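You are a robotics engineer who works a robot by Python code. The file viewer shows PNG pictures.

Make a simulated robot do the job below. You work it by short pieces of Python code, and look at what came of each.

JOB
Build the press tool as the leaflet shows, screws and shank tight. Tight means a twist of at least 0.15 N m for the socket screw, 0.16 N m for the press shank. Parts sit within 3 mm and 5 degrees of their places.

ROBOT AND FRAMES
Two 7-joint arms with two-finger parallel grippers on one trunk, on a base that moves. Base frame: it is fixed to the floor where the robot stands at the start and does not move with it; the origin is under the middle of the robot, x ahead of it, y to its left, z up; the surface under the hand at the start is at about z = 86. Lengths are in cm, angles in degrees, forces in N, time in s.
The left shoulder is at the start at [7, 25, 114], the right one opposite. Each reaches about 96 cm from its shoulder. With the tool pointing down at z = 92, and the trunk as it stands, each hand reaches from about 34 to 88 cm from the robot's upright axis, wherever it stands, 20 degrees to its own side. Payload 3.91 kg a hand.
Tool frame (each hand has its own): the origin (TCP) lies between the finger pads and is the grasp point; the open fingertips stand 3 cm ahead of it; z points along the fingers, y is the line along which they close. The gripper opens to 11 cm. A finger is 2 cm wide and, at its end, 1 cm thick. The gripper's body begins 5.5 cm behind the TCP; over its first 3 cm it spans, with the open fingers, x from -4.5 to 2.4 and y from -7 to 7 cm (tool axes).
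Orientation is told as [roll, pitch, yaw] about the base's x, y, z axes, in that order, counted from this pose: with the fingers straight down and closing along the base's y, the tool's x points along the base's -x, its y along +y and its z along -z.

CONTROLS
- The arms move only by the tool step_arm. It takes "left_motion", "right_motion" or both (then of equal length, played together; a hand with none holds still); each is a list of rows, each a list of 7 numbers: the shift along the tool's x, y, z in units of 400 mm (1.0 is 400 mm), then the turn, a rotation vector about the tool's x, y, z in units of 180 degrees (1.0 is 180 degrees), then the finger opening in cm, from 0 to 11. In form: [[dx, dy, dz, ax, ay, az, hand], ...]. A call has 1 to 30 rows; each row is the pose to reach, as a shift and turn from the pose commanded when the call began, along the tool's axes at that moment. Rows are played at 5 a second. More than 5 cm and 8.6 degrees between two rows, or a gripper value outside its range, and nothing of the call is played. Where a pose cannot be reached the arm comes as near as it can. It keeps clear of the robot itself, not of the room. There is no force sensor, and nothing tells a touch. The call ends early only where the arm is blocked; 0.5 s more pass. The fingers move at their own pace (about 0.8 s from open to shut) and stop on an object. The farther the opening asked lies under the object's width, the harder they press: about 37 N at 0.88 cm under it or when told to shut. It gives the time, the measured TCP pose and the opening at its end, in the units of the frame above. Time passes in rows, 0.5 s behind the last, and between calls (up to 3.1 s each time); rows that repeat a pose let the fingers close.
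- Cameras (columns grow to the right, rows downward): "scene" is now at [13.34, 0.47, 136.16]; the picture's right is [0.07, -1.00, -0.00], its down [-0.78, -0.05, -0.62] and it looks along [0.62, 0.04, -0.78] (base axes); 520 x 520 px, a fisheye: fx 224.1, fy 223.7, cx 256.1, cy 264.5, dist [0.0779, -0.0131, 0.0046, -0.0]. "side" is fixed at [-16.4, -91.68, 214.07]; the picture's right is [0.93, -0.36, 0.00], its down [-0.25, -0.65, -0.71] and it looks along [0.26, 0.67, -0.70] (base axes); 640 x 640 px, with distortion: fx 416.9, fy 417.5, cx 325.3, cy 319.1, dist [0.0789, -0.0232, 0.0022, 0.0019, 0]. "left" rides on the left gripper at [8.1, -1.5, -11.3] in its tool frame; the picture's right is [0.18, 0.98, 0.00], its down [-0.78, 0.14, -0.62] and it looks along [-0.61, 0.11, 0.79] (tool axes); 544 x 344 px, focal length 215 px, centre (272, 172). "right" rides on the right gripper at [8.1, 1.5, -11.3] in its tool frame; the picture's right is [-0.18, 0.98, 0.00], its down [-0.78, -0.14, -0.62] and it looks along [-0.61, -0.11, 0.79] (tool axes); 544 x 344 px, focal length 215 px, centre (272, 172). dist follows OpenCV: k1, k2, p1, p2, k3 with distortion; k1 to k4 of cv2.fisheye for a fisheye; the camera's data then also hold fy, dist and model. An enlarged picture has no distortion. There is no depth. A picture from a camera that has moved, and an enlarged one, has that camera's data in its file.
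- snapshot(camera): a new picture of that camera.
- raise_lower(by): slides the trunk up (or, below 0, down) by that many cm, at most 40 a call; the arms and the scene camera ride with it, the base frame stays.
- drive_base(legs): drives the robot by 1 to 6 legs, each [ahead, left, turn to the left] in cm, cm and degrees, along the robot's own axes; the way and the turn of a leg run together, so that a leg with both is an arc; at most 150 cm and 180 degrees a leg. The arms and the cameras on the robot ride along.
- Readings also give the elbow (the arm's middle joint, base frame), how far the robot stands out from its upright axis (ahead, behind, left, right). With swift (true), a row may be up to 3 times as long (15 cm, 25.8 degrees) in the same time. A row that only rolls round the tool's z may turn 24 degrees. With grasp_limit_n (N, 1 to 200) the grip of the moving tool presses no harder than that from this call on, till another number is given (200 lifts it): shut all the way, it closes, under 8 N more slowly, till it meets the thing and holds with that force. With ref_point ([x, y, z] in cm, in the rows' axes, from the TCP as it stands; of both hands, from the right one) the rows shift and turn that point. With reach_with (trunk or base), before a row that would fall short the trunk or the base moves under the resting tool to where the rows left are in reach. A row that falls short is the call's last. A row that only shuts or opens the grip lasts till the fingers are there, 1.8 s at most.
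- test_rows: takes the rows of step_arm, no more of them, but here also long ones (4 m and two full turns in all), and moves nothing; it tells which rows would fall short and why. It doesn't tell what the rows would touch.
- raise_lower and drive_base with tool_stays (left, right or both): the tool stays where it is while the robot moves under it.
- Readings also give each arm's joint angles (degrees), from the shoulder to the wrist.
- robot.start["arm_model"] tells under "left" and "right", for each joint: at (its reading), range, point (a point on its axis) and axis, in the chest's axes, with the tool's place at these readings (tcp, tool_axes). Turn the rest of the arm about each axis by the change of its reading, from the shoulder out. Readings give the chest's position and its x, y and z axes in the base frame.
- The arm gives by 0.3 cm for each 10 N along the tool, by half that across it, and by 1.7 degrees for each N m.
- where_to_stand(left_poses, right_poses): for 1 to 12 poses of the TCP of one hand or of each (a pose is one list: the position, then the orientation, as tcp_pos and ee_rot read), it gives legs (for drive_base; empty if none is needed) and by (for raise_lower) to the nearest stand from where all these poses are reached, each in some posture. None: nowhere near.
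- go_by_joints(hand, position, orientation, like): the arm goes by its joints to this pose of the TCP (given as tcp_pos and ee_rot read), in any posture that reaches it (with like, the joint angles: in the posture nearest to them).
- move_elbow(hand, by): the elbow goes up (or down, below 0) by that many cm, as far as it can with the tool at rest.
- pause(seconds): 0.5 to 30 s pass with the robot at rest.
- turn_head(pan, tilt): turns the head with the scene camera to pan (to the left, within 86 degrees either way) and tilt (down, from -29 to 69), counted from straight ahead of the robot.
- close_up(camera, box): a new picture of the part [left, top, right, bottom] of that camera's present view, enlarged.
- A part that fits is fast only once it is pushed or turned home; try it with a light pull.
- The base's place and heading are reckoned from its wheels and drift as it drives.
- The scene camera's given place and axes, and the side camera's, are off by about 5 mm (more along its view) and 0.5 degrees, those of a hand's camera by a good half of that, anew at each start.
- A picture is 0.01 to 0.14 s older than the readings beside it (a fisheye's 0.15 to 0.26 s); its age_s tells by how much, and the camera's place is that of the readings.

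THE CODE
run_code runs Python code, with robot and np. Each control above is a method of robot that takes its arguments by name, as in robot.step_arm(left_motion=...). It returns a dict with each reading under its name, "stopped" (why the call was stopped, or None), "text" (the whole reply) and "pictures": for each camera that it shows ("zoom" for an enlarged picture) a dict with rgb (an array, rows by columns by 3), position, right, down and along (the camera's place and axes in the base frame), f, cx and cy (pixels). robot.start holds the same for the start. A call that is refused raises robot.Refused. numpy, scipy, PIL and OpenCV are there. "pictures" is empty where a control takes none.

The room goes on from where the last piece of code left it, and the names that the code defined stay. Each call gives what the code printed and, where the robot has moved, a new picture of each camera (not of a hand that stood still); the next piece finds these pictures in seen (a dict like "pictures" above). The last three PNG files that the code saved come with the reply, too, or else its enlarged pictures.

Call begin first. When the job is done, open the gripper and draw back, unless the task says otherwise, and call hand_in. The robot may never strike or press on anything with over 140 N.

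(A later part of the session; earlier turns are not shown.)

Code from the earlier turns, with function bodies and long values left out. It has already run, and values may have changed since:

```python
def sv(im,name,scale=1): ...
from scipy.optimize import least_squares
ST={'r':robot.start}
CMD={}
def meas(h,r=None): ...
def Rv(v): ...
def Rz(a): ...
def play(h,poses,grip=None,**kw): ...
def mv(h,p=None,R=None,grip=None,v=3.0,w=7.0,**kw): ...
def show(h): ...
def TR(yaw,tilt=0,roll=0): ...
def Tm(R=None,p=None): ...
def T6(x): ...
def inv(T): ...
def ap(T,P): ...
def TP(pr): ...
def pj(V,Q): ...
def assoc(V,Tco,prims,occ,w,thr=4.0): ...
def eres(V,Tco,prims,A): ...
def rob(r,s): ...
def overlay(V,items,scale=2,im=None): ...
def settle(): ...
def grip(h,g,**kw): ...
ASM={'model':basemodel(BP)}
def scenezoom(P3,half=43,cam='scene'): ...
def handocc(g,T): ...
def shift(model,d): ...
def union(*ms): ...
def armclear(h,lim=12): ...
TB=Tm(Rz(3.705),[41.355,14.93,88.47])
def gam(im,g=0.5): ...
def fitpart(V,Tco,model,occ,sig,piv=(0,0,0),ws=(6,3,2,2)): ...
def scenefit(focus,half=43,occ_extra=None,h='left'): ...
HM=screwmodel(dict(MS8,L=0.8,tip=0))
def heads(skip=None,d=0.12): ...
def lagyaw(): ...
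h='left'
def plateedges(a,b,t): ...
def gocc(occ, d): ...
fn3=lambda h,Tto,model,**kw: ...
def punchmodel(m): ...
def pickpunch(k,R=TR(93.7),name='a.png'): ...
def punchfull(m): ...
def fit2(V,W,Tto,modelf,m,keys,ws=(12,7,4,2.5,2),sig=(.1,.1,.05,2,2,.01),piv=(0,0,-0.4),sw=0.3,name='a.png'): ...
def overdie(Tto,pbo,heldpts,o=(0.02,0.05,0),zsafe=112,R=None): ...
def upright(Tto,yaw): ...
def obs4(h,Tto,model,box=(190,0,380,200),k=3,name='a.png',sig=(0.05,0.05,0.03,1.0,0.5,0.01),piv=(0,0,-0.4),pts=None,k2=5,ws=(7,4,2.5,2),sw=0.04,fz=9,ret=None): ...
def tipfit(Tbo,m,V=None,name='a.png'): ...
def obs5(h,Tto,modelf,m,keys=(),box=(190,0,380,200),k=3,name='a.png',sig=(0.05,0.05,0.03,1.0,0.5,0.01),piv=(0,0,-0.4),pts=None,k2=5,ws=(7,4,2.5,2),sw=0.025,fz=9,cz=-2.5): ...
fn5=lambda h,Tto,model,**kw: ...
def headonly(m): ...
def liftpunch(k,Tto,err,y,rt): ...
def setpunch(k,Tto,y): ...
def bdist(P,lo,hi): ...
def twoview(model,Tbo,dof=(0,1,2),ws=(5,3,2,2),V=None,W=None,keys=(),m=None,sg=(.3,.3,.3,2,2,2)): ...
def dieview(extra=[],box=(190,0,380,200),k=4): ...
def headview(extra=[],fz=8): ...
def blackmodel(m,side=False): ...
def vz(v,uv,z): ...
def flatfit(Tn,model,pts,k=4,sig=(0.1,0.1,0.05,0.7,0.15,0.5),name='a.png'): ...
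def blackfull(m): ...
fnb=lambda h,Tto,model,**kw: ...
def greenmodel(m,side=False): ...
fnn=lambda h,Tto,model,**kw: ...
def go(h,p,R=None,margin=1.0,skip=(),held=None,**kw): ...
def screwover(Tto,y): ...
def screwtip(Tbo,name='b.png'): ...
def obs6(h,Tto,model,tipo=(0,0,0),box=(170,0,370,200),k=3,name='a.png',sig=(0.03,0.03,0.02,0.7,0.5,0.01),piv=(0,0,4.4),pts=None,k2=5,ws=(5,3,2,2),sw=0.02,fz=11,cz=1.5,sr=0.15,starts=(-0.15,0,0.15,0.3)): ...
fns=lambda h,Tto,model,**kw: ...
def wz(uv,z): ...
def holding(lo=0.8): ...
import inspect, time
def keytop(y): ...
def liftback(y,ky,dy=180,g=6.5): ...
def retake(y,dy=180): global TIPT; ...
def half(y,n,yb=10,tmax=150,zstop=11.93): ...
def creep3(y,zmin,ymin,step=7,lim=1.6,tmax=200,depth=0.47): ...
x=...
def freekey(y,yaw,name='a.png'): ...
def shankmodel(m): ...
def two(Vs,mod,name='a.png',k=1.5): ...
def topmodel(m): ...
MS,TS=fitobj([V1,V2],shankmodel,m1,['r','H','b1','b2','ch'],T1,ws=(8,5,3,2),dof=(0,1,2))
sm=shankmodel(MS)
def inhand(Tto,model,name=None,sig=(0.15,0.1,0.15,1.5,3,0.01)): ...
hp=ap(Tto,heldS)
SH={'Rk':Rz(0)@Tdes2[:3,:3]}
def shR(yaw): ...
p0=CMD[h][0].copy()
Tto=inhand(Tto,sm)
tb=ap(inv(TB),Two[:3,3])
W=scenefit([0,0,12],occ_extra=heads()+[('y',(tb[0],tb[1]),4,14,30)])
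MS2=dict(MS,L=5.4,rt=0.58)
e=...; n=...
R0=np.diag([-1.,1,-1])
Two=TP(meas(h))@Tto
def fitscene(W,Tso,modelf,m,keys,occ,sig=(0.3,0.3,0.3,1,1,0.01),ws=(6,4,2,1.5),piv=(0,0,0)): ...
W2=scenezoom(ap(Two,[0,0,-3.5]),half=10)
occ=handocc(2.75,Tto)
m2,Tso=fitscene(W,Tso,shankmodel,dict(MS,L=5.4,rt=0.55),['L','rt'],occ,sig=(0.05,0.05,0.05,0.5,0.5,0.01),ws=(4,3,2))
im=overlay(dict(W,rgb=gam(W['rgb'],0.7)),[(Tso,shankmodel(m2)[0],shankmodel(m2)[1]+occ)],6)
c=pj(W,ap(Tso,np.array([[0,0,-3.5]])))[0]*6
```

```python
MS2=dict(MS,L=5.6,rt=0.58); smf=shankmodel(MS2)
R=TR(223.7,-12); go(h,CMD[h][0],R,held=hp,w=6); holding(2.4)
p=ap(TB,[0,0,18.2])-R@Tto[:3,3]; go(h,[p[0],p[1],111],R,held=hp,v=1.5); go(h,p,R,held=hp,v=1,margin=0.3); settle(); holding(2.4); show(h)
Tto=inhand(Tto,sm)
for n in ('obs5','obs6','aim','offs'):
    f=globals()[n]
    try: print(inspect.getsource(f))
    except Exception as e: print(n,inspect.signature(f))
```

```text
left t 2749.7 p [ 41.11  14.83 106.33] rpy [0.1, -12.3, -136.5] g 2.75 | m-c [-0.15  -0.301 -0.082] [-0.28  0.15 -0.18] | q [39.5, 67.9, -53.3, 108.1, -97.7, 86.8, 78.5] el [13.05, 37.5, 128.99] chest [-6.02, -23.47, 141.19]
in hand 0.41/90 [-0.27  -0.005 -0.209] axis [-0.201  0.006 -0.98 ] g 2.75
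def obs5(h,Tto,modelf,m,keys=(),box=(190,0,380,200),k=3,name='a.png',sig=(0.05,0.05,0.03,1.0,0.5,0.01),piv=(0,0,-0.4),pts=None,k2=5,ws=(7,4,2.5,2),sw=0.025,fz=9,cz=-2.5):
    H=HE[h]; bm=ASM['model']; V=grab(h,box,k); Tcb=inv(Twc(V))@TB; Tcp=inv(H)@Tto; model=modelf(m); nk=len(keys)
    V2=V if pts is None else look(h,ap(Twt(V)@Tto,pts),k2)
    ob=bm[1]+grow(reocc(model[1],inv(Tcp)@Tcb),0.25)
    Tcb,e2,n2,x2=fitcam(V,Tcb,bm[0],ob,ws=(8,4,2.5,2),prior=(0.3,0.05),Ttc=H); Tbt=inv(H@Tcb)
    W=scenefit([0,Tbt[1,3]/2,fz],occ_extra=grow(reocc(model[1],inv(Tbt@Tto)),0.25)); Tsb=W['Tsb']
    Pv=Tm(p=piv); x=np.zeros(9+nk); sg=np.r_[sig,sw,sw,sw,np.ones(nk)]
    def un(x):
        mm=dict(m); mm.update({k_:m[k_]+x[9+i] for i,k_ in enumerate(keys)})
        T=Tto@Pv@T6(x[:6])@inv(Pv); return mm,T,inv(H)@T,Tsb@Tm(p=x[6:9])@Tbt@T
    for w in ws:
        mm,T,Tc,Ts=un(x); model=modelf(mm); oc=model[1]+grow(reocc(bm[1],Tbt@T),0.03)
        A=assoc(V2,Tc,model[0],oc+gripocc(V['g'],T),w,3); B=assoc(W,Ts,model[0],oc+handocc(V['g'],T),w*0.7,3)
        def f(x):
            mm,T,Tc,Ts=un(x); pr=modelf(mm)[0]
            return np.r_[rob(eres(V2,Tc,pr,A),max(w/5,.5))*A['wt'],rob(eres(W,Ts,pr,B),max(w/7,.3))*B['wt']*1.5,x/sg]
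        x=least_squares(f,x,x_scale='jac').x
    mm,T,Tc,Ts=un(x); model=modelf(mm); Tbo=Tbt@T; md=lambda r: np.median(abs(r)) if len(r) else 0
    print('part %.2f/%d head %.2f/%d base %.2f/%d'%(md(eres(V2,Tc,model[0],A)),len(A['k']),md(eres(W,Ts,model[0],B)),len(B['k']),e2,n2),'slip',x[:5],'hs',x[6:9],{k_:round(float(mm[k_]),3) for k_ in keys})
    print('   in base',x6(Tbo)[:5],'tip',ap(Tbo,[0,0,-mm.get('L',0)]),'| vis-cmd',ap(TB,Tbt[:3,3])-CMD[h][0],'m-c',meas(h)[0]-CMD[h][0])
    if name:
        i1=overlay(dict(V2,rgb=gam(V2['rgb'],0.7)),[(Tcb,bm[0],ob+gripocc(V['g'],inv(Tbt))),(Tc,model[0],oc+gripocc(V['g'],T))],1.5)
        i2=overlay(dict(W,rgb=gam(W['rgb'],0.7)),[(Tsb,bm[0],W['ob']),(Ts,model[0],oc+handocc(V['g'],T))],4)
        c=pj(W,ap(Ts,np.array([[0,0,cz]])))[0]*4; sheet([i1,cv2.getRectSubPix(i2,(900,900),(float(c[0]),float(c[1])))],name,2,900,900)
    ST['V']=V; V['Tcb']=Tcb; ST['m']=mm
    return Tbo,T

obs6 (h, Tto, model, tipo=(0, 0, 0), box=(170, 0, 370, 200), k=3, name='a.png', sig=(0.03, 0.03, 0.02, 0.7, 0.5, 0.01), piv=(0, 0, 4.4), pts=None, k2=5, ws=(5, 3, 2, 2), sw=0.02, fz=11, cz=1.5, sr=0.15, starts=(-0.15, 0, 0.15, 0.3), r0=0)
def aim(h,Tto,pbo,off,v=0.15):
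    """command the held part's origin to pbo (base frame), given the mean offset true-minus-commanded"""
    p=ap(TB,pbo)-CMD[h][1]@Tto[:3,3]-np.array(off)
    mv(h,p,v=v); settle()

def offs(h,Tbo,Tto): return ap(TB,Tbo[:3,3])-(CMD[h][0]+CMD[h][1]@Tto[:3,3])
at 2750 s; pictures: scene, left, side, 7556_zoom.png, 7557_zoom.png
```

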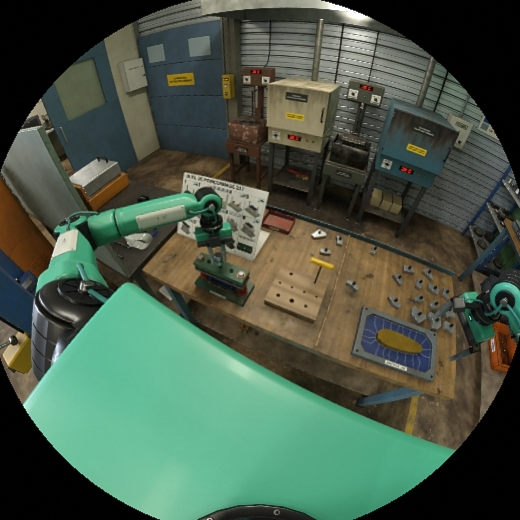

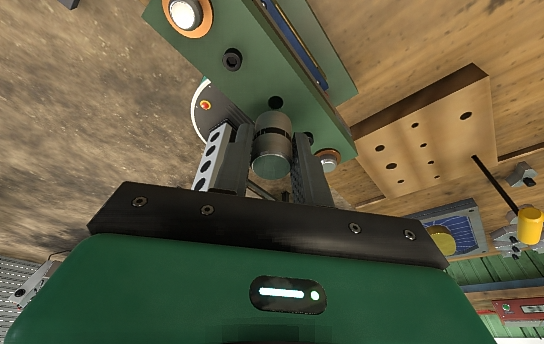

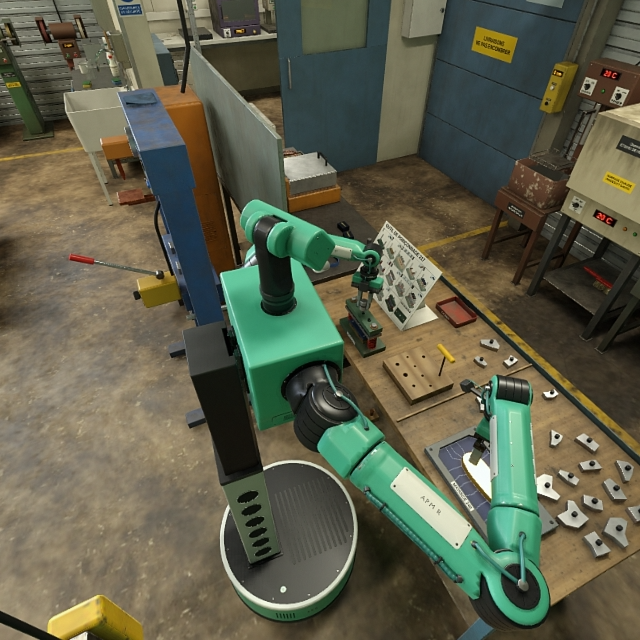

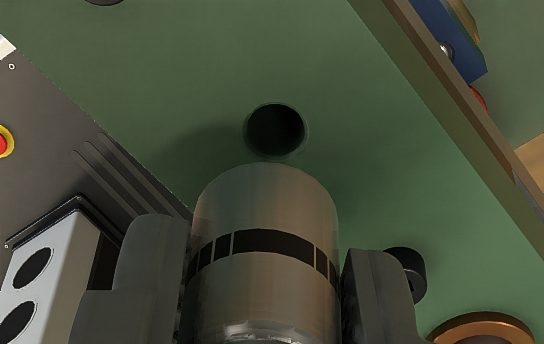

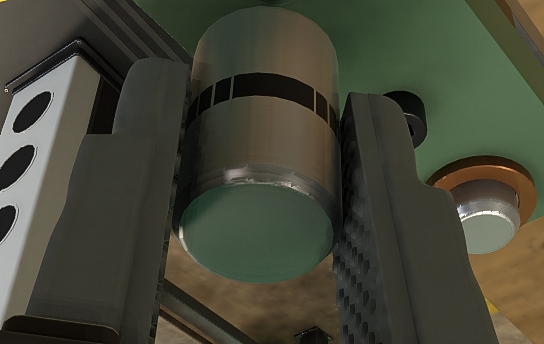

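```python
kwS=dict(tipo=(0,0,-5.6),box=(150,0,370,200),piv=(0,0,-1.5),cz=-3.5,sig=(0.05,0.04,0.05,0.7,0.7,0.01))
Tbo,Tto=obs6(h,Tto,sm,**kwS); print(ap(Tbo,[0,0,-5.6]),Tbo[:2,2]*57.3,Tto[:3,3],Tto[:3,2])
Tbo5,Tto5=obs5(h,Tto,shankmodel,MS2,box=(150,0,370,200),piv=(0,0,-1.5),cz=-3.5,name='b.png',fz=12)
```

```text
scene base 0.37/723
part 0.37/90 head 0.27/67 base 0.53/294 slip [ 0.008  0.004 -0.002 -0.064  0.095] ray -0.13
   in base [-0.261 -0.182 17.933 -0.598  0.572] | vis-cmd [-0.24  -0.2   -0.268] m-c [-0.15  -0.301 -0.082]
[-0.334 -0.207 12.334] [0.752 0.263] [-0.264  0.006 -0.208] [-0.2    0.007 -0.98 ]
scene base 0.39/726
part 0.41/95 head 0.49/93 base 0.53/295 slip [ 0.001 -0.051 -0.054  0.475 -0.115] hs [-0.007 -0.05  -0.03 ] {}
   in base [-0.251 -0.148 18.011 -0.209  0.242] tip [-0.28  -0.155 12.411] | vis-cmd [-0.182 -0.127 -0.138] m-c [-0.15  -0.301 -0.082]
at 2750 s; pictures: a.png, b.png
```

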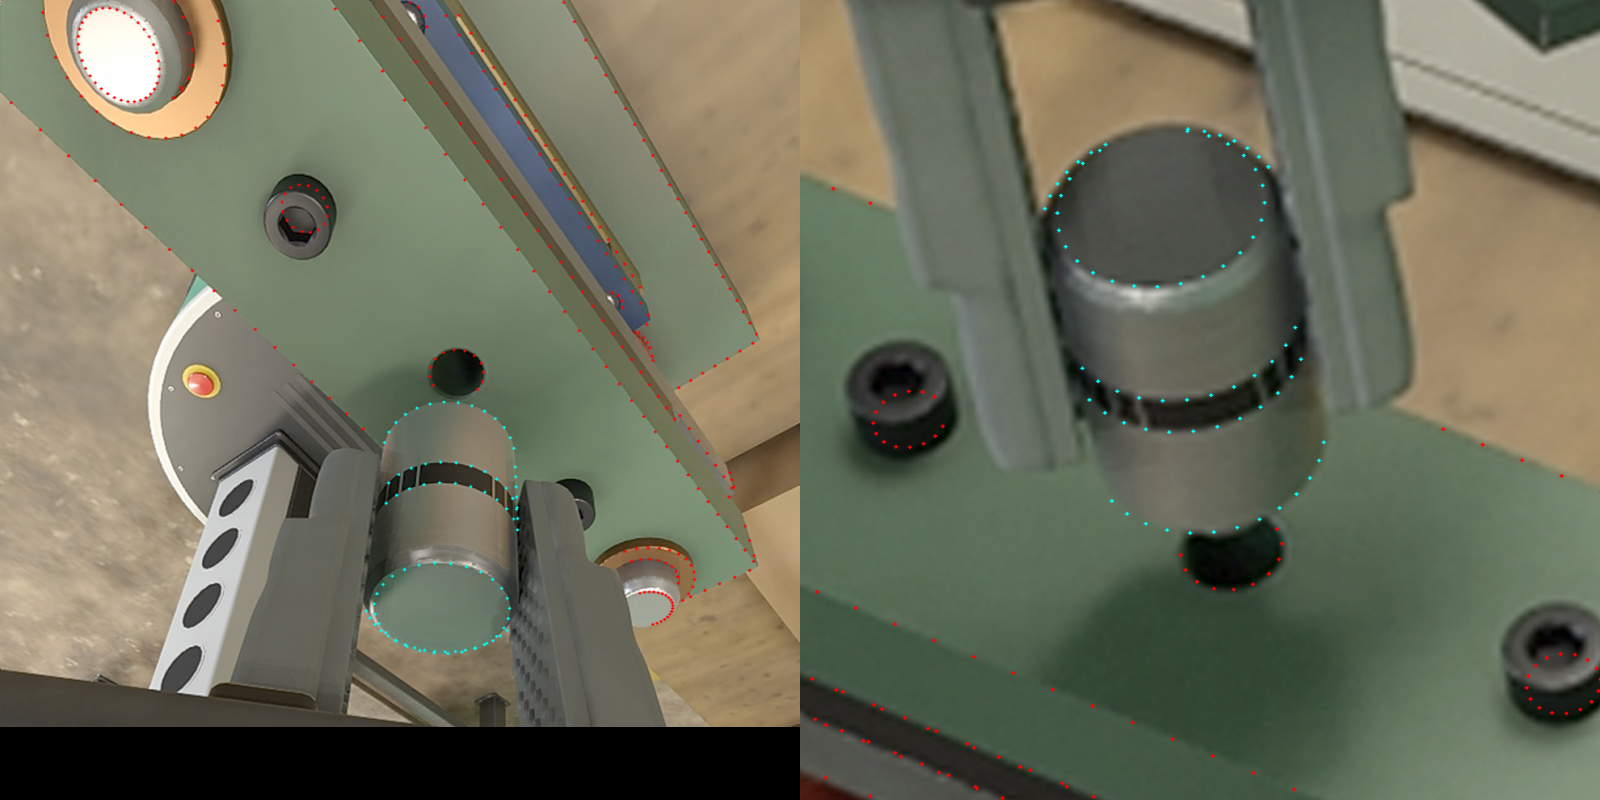

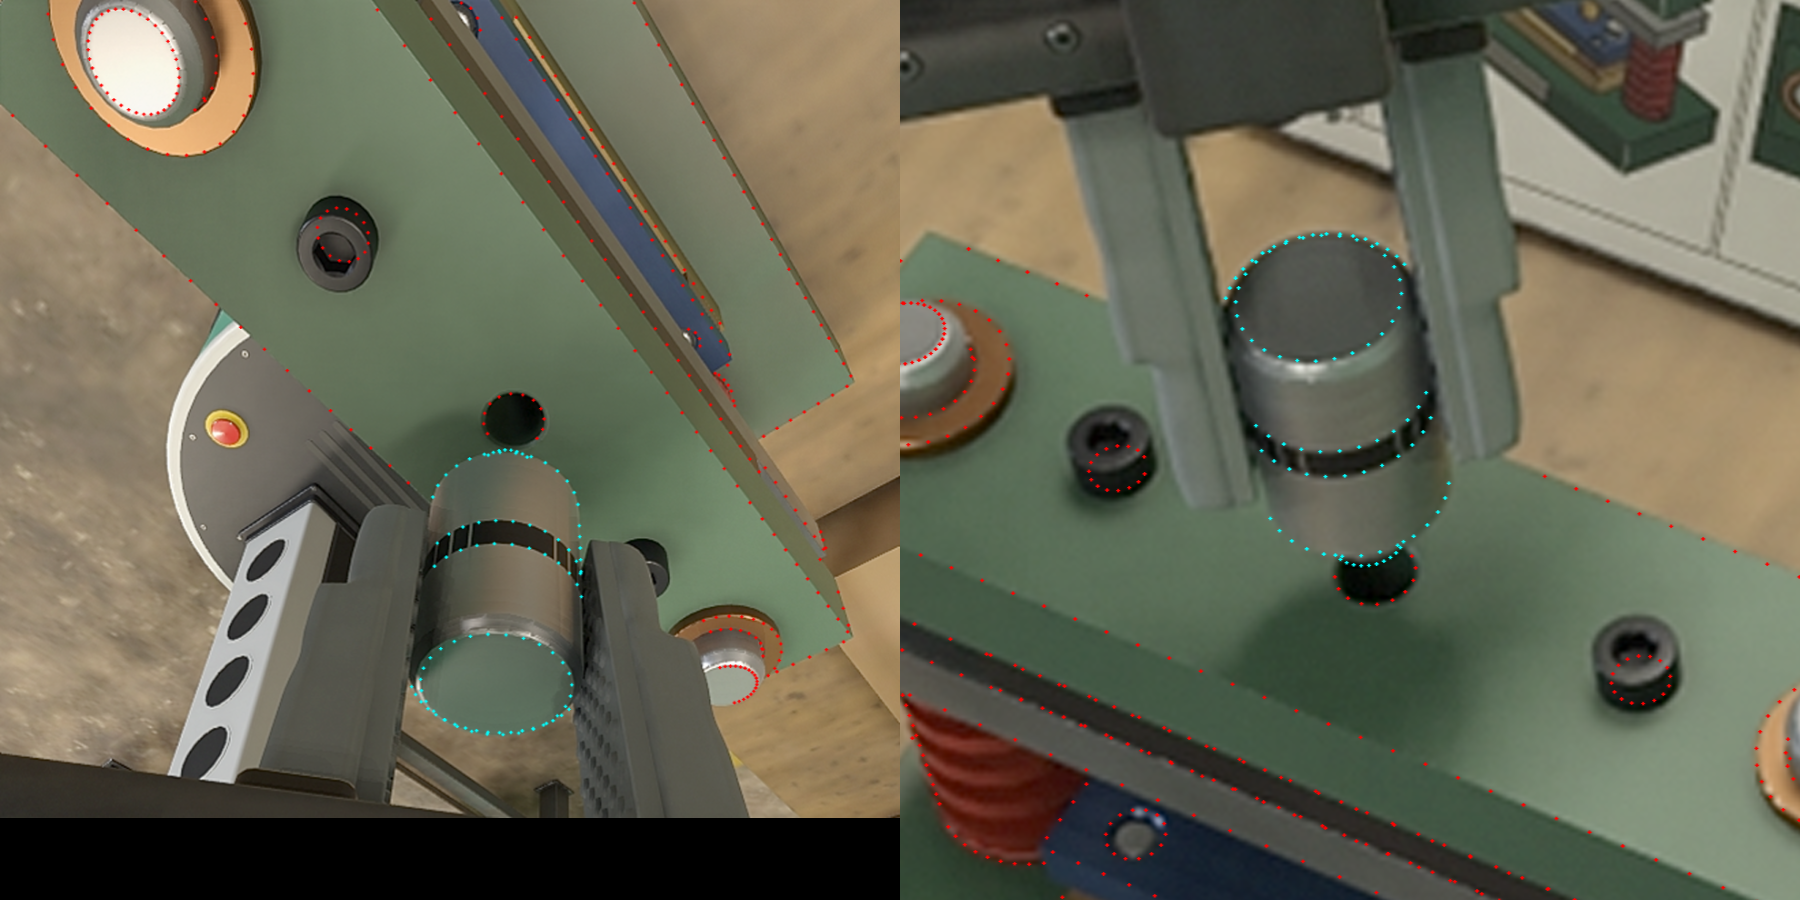

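```python
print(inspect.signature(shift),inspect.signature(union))
ASM['m12']=union(ASM['m11'],shift(HM,(-0.01,4.72,11.79)),shift(HM,(-0.01,-4.68,11.79))); ASM['model']=ASM['m12']
LS=5.6; HC=np.array([-0.01,0.015])
def shobs(name='a.png'):
    global Tto,Tbo
    Tbo,Tto=obs6(h,Tto,sm,name=name,**kwS); tip=ap(Tbo,[0,0,-LS]); off=ap(TB,tip)-(CMD[h][0]+CMD[h][1]@ap(Tto,[0,0,-LS]))
    print('   TIP',tip,'top z %.3f'%Tbo[2,3],'lean',(Tbo[:2,2]*57.3).round(2),'off',off); return tip,off
def shmove(tipb,off,dyaw=0,v=0.15,w=6,dR=None):
    tt=ap(Tto,[0,0,-LS]); p0,Ra=CMD[h]; t0=p0+Ra@tt; t1=ap(TB,tipb)-np.array(off); dR=np.zeros(3) if dR is None else np.array(dR)
    n=max(1,int(np.ceil(max(abs(dyaw)/w,np.linalg.norm(dR)/2,np.linalg.norm(t1-t0)/v)))); P=[]
    for s in np.arange(1,n+1)/n:
        Rr=Rz(dyaw*s)@Rv(dR*s)@Ra; P.append((t0+(t1-t0)*s-Rr@tt,Rr))
    m=min(30,max(1,int(170//max(abs(dyaw)/n,1e-3))))
    for i in range(0,n,m): play(h,P[i:i+m])
    SH['yaw']+=dyaw; settle()
SH['yaw']=223.7
tip,off=shobs(None); O=[off]
for z in (11.6,11.3,11.25):
    o=np.average(O,0,np.arange(1,len(O)+1)); shmove([*HC,z],o,v=0.3); tip,off=shobs(); O.append(off)
    if z<11.4 and np.hypot(*(tip[:2]-HC))<0.06: break
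o=np.average(O,0,np.arange(1,len(O)+1)); print(o)
```

```text
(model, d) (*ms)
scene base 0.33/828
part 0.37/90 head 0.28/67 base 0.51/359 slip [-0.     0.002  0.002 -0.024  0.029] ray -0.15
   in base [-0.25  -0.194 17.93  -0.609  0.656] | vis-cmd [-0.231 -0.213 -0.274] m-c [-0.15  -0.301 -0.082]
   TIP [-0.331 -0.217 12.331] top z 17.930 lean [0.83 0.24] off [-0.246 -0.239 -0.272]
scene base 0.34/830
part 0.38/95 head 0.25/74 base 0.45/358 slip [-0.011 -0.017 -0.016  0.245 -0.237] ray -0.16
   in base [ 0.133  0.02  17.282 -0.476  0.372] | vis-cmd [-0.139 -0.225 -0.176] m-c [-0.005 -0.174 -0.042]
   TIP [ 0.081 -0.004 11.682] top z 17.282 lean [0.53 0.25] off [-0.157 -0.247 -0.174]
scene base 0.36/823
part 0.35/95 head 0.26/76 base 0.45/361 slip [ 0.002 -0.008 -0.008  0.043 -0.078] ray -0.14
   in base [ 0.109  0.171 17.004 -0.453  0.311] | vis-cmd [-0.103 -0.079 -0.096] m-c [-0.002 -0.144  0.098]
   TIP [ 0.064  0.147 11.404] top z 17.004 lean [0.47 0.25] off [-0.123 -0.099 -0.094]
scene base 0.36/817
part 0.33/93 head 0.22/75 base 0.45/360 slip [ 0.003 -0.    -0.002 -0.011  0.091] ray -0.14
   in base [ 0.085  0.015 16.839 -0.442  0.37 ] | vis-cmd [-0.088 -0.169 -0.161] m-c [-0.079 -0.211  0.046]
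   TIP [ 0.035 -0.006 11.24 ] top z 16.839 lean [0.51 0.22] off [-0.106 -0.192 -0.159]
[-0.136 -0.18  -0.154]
at 2753 s; pictures: scene, left, side, a.png
```

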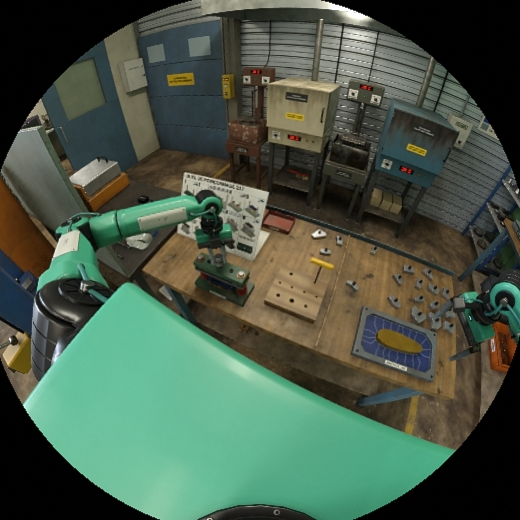

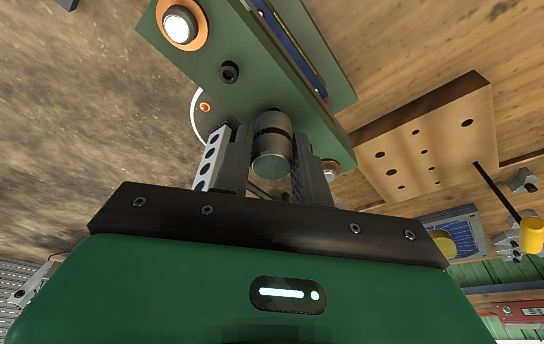

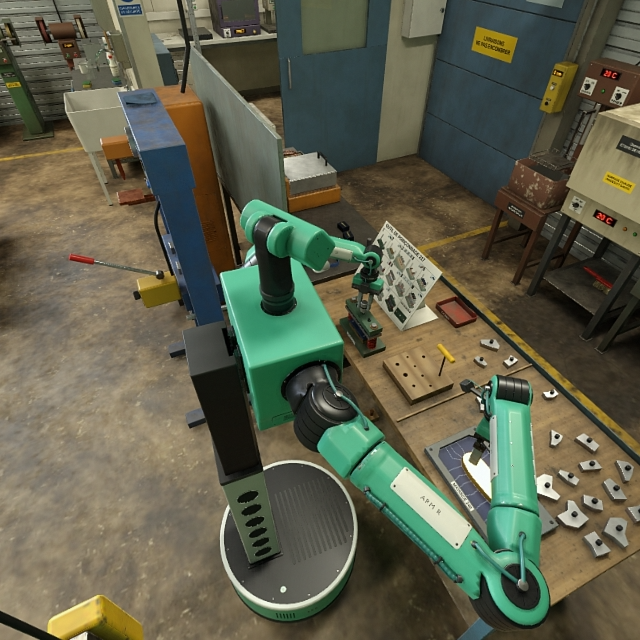

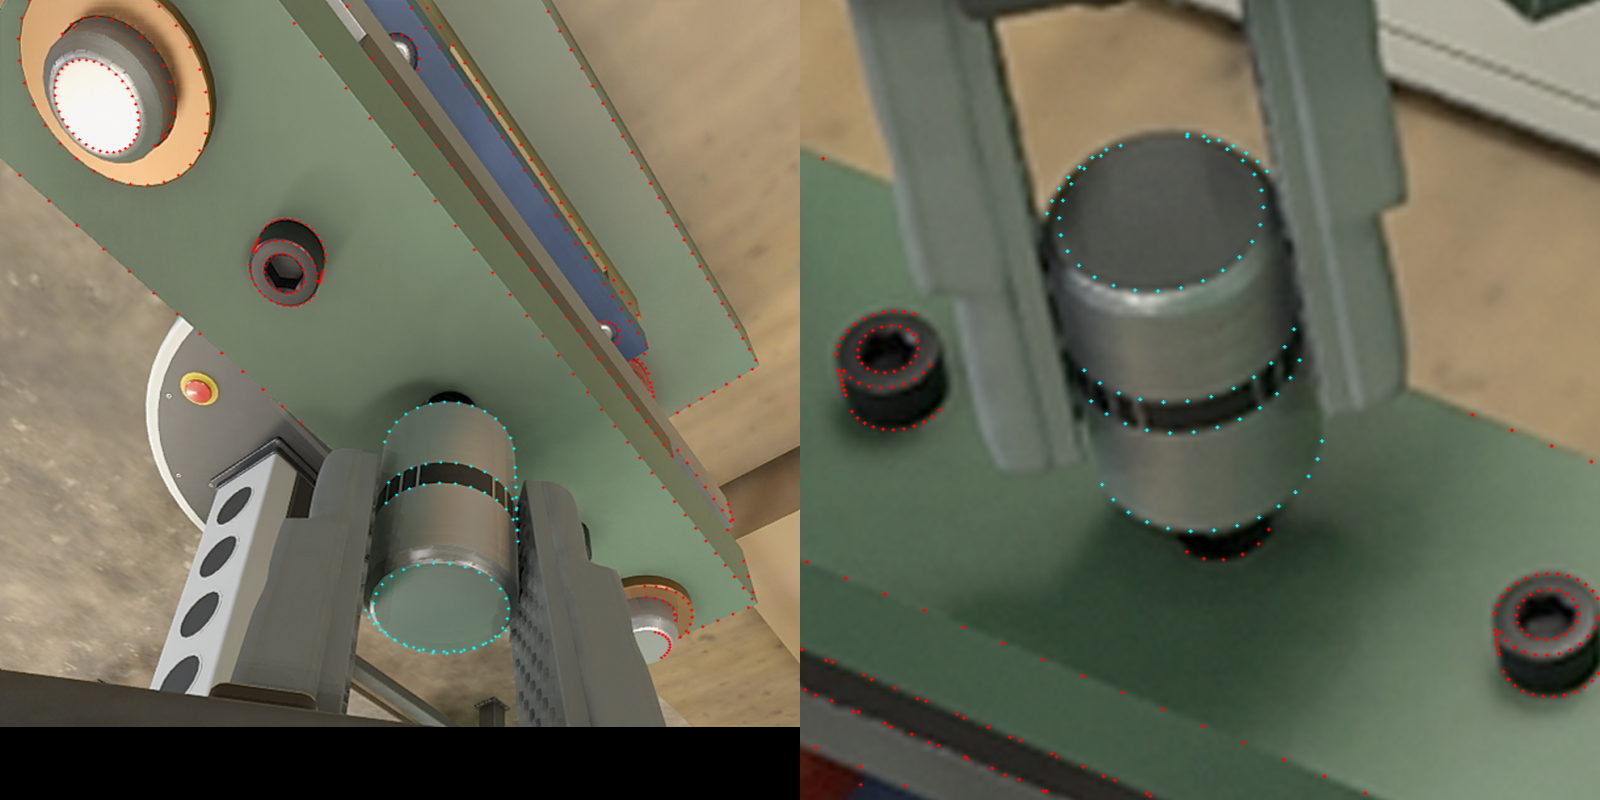

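```python
o=np.array([-0.115,-0.18,-0.15]); first=True
for z in (11.05,10.85,10.65,10.45,10.25,10.05):
    shmove([*HC,z],o,v=0.1,dR=([0.2,-0.45,0] if first else None)); first=False; Tp=Tto.copy(); tip,off=shobs()
    print('>>>',z,'lag %.2f'%(tip[2]-z),'slip',(Tto[:3,3]-Tp[:3,3]).round(2))
    if tip[2]-z>0.2: print('held up'); break
    if tip[2]>11.0: o[:2]=0.5*o[:2]+0.5*off[:2]
show(h)
```

```text
scene base 0.35/798
part 0.32/93 head 0.25/74 base 0.44/357 slip [-0.001 -0.001 -0.001 -0.005 -0.002] ray -0.14
   in base [-0.019  0.015 16.609 -0.049  0.133] | vis-cmd [-0.11  -0.163 -0.192] m-c [-0.17  -0.099 -0.087]
   TIP [-0.032  0.016 11.009] top z 16.609 lean [ 0.14 -0.02] off [-0.136 -0.18  -0.191]
>>> 11.05 lag -0.04 slip [-0. -0.  0.]
scene base 0.35/799
part 0.34/91 head 0.20/73 base 0.48/360 slip [ 0.001 -0.002 -0.002  0.02  -0.025] ray -0.14
   in base [ 0.043  0.058 16.454 -0.113  0.119] | vis-cmd [-0.061 -0.114 -0.145] m-c [-0.011 -0.119 -0.058]
   TIP [ 0.028  0.054 10.854] top z 16.454 lean [0.15 0.05] off [-0.092 -0.136 -0.144]
>>> 10.85 lag 0.00 slip [-0.  0.  0.]
scene base 0.34/784
part 0.30/95 head 0.19/72 base 0.59/355 slip [-0.005  0.003 -0.011 -0.078 -0.062] ray -0.11
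   in base [ 0.015  0.012 16.1   -0.232  0.124] | vis-cmd [-0.084 -0.173 -0.29 ] m-c [ 0.02  -0.321 -0.17 ]
   TIP [-0.005 -0.002 10.5  ] top z 16.100 lean [0.21 0.14] off [-0.117 -0.195 -0.288]
>>> 10.65 lag -0.15 slip [ 0.01 -0.01  0.01]
scene base 0.33/786
part 0.28/95 head 0.20/70 base 0.59/356 slip [-0.    -0.002 -0.003  0.    -0.028] ray -0.11
   in base [ 0.014  0.011 16.098 -0.243  0.099] | vis-cmd [-0.085 -0.175 -0.101] m-c [ 0.018 -0.313  0.019]
   TIP [-0.005 -0.005 10.498] top z 16.098 lean [0.19 0.17] off [-0.119 -0.197 -0.099]
>>> 10.45 lag 0.05 slip [-0. -0.  0.]
scene base 0.33/787
part 0.28/95 head 0.20/71 base 0.55/360 slip [ 0.    -0.     0.    -0.009 -0.008] ray -0.11
   in base [ 0.012  0.011 16.101 -0.237  0.072] | vis-cmd [-0.087 -0.177  0.099] m-c [ 0.008 -0.326  0.216]
   TIP [-0.004 -0.006 10.501] top z 16.101 lean [0.17 0.17] off [-0.118 -0.199  0.101]
>>> 10.25 lag 0.25 slip [ 0. -0. -0.]
held up
left t 2759.3 p [ 41.41  15.   104.47] rpy [0.1, -11.9, -136.4] g 2.75 | m-c [ 0.008 -0.326  0.216] [-0.2   0.31 -0.08] | q [38.4, 67.1, -54.0, 106.4, -99.2, 85.2, 77.5] el [12.56, 37.37, 128.72] chest [-5.99, -23.51, 141.2]
at 2759 s; pictures: scene, left, side, a.png
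```

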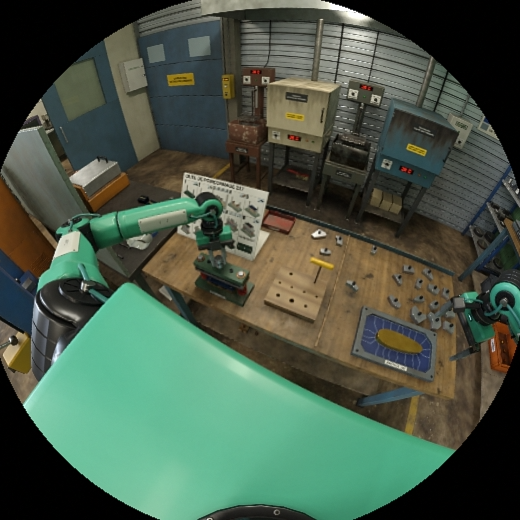

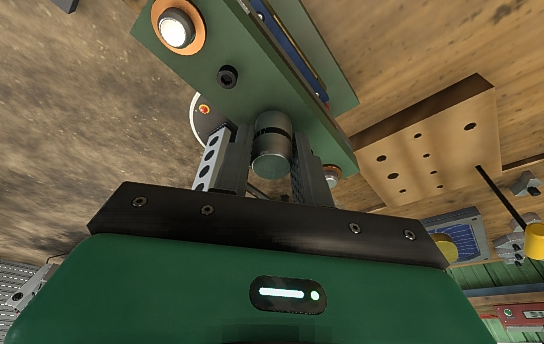

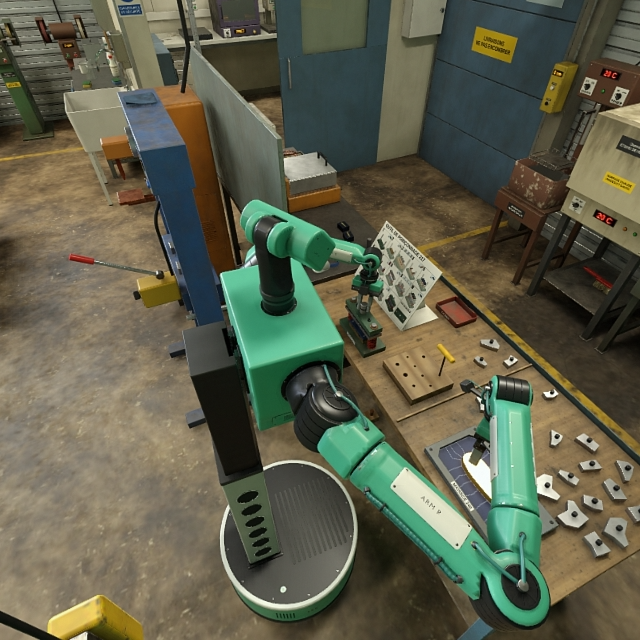

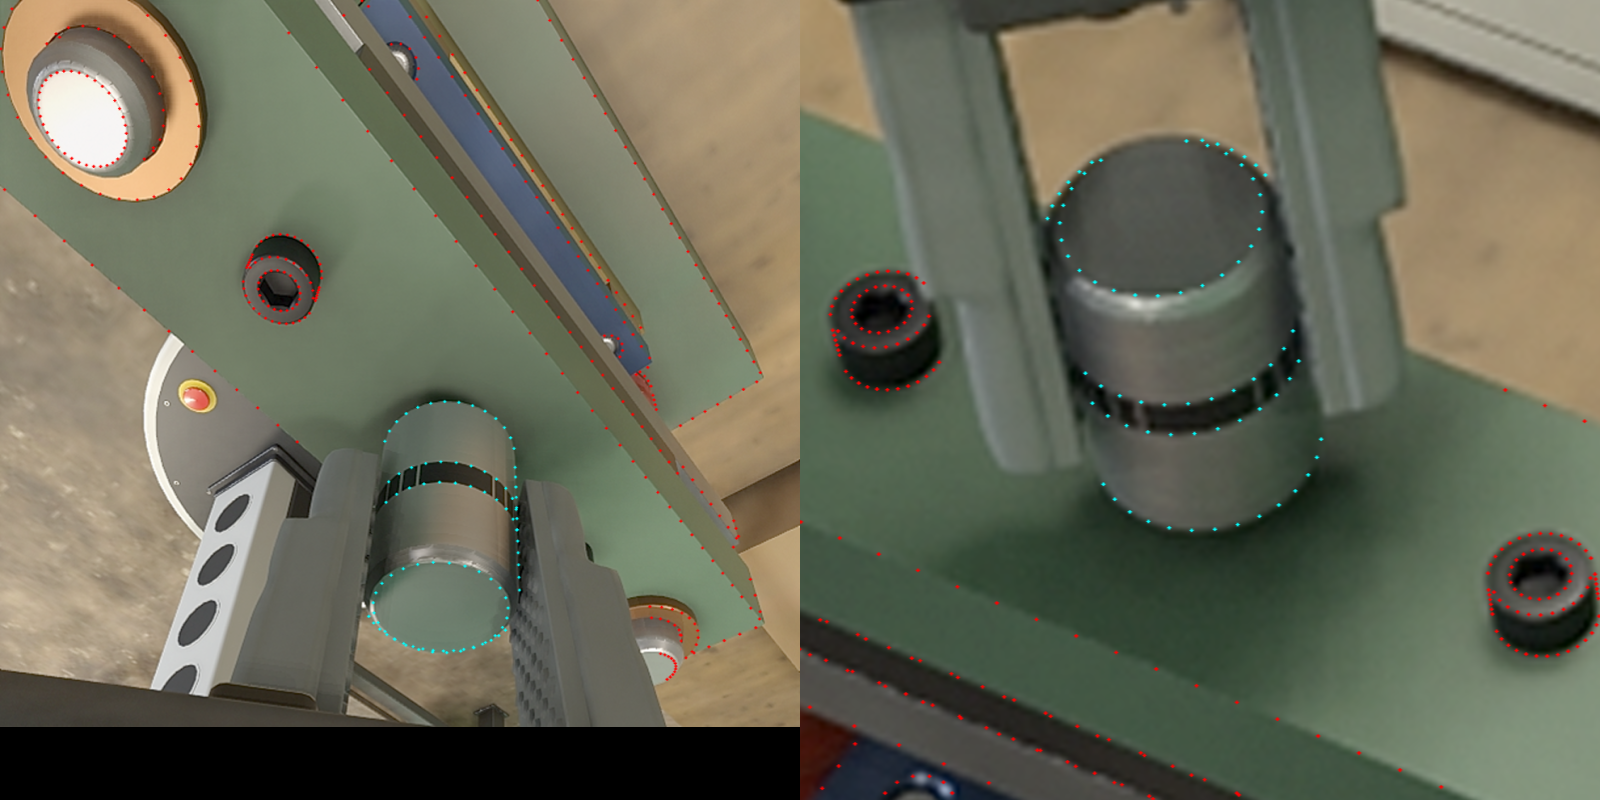

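```python
o=np.array([-0.118,-0.195,-0.15])
shmove([*HC,10.36],o,v=0.1)
shmove([*HC,10.33],o,dyaw=-60,w=5); tip,off=shobs(None); print(lagyaw())
shmove([*HC,10.28],o,dyaw=-90,w=5); tip,off=shobs(None); print(lagyaw())
shmove([*HC,10.24],o,dyaw=-80,w=5); tip,off=shobs(); show(h); print(SH['yaw'])
```

```text
scene base 0.34/835
part 0.24/94 head 0.19/41 base 0.49/462 slip [ 0.002 -0.027 -0.039  0.021  0.019] ray -0.12
   in base [ 0.022 -0.007 16.053 -0.188  0.247] | vis-cmd [-0.047 -0.234  0.009] m-c [ 0.128 -0.387  0.196]
   TIP [-0.002  0.002 10.453] top z 16.053 lean [ 0.25 -0.09] off [-0.085 -0.216  0.012]
-0.1998540615664831
scene base 0.26/605
part 0.31/94 head 0.17/32 base 0.33/174 slip [-0.002  0.003  0.015 -0.331  0.04 ] ray -0.11
   in base [ 0.011 -0.007 16.022 -0.118 -0.181] | vis-cmd [-0.104 -0.22  -0.023] m-c [-0.034 -0.426  0.067]
   TIP [ 0.022  0.003 10.422] top z 16.022 lean [-0.11 -0.11] off [-0.097 -0.222 -0.023]
-0.15933842825699937
scene base 0.29/704
part 0.31/95 head 0.10/33 base 0.41/571 slip [ 0.002 -0.025 -0.039  0.151  0.031] ray -0.04
   in base [-0.005  0.011 16.008 -0.16   0.151] | vis-cmd [-0.128 -0.198  0.057] m-c [-0.102 -0.213  0.173]
   TIP [-0.007 -0.009 10.408] top z 16.008 lean [0.02 0.2 ] off [-0.128 -0.216  0.057]
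left t 2772.0 p [ 40.85  15.02 104.44] rpy [0.0, -11.5, -6.4] g 2.75 | m-c [-0.102 -0.213  0.173] [-0.16  0.05 -0.1 ] | q [49.7, 75.5, -74.8, 119.1, -118.7, 65.2, -137.8] el [10.76, 39.6, 133.92] chest [-6.01, -23.44, 141.3]
-6.300000000000011
at 2772 s; pictures: scene, left, side, a.png
```

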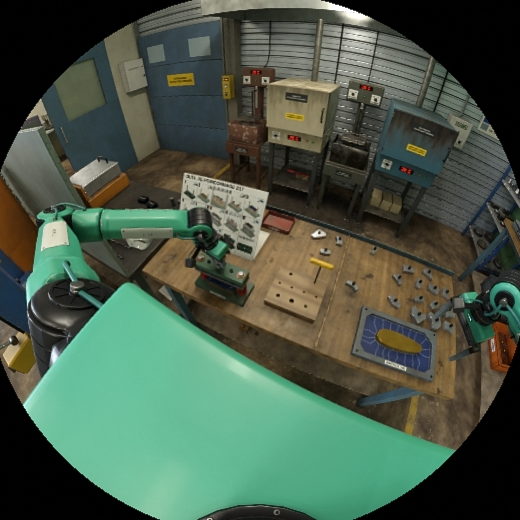

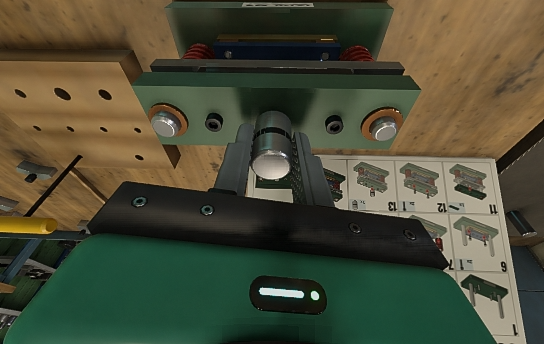

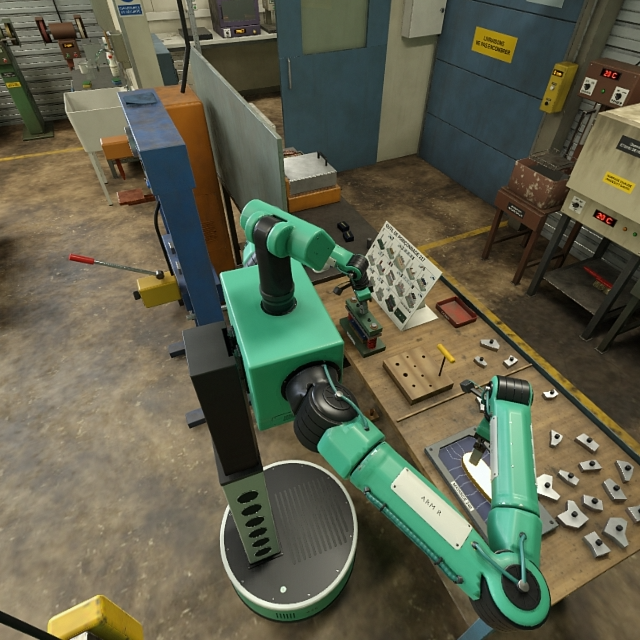

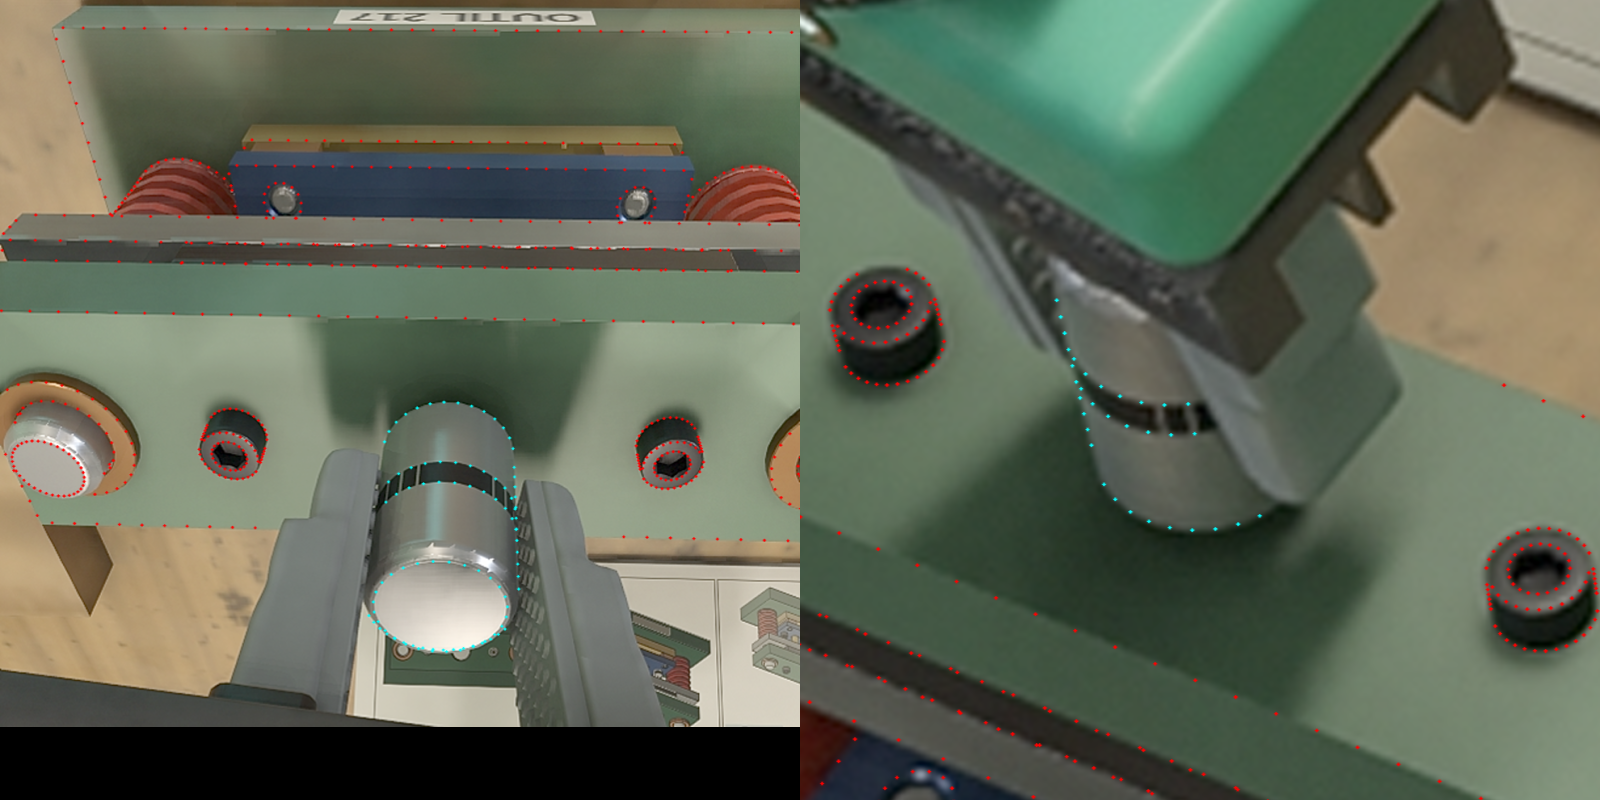

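```python
shmove([*HC,10.45],o,v=0.1)
print(grip(h,4.4))
ZT=16.0; OS=np.array([-0.1,-0.15,-0.1])
def hpose(yaw,zt,off): return ap(TB,[*HC,zt])-np.array([0,0,0.25])-np.array(off),TR(yaw)   # shank top 0.25 behind the TCP
p,R=hpose(-6.3,ZT,OS); mv(h,p,R,v=0.3,w=3); settle(); show(h)
Tto=Tm(TR(0).T,[0,0,-0.25]); Tto=inhand(Tto,sm,'b.png',sig=(0.3,0.3,0.2,2,2,0.01))
tip,off=shobs()
```

```text
4.46
left t 2776.0 p [ 41.06  14.96 104.38] rpy [-0.6, 0.1, -6.5] g 4.46 | m-c [-0.146 -0.183  0.06 ] [-0.59  0.17 -0.2 ] | q [55.0, 71.0, -76.7, 113.2, -107.9, 75.9, -142.9] el [13.81, 38.08, 132.92] chest [-5.83, -23.58, 141.07]
in hand 0.24/113 [ 0.001 -0.023 -0.109] axis [ 0.005 -0.01  -1.   ] g 4.46
scene base 0.27/699
part 0.20/114 head 0.15/53 base 0.39/492 slip [ 0.003 -0.    -0.009 -0.014 -0.055] ray -0.01
   in base [-0.009  0.001 16.005  0.038 -0.189] | vis-cmd [-0.097 -0.142  0.055] m-c [-0.146 -0.183  0.06 ]
   TIP [ 0.01   0.003 10.405] top z 16.005 lean [-0.19 -0.02] off [-0.117 -0.191  0.055]
at 2776 s; pictures: scene, left, side, b.png, a.png
```

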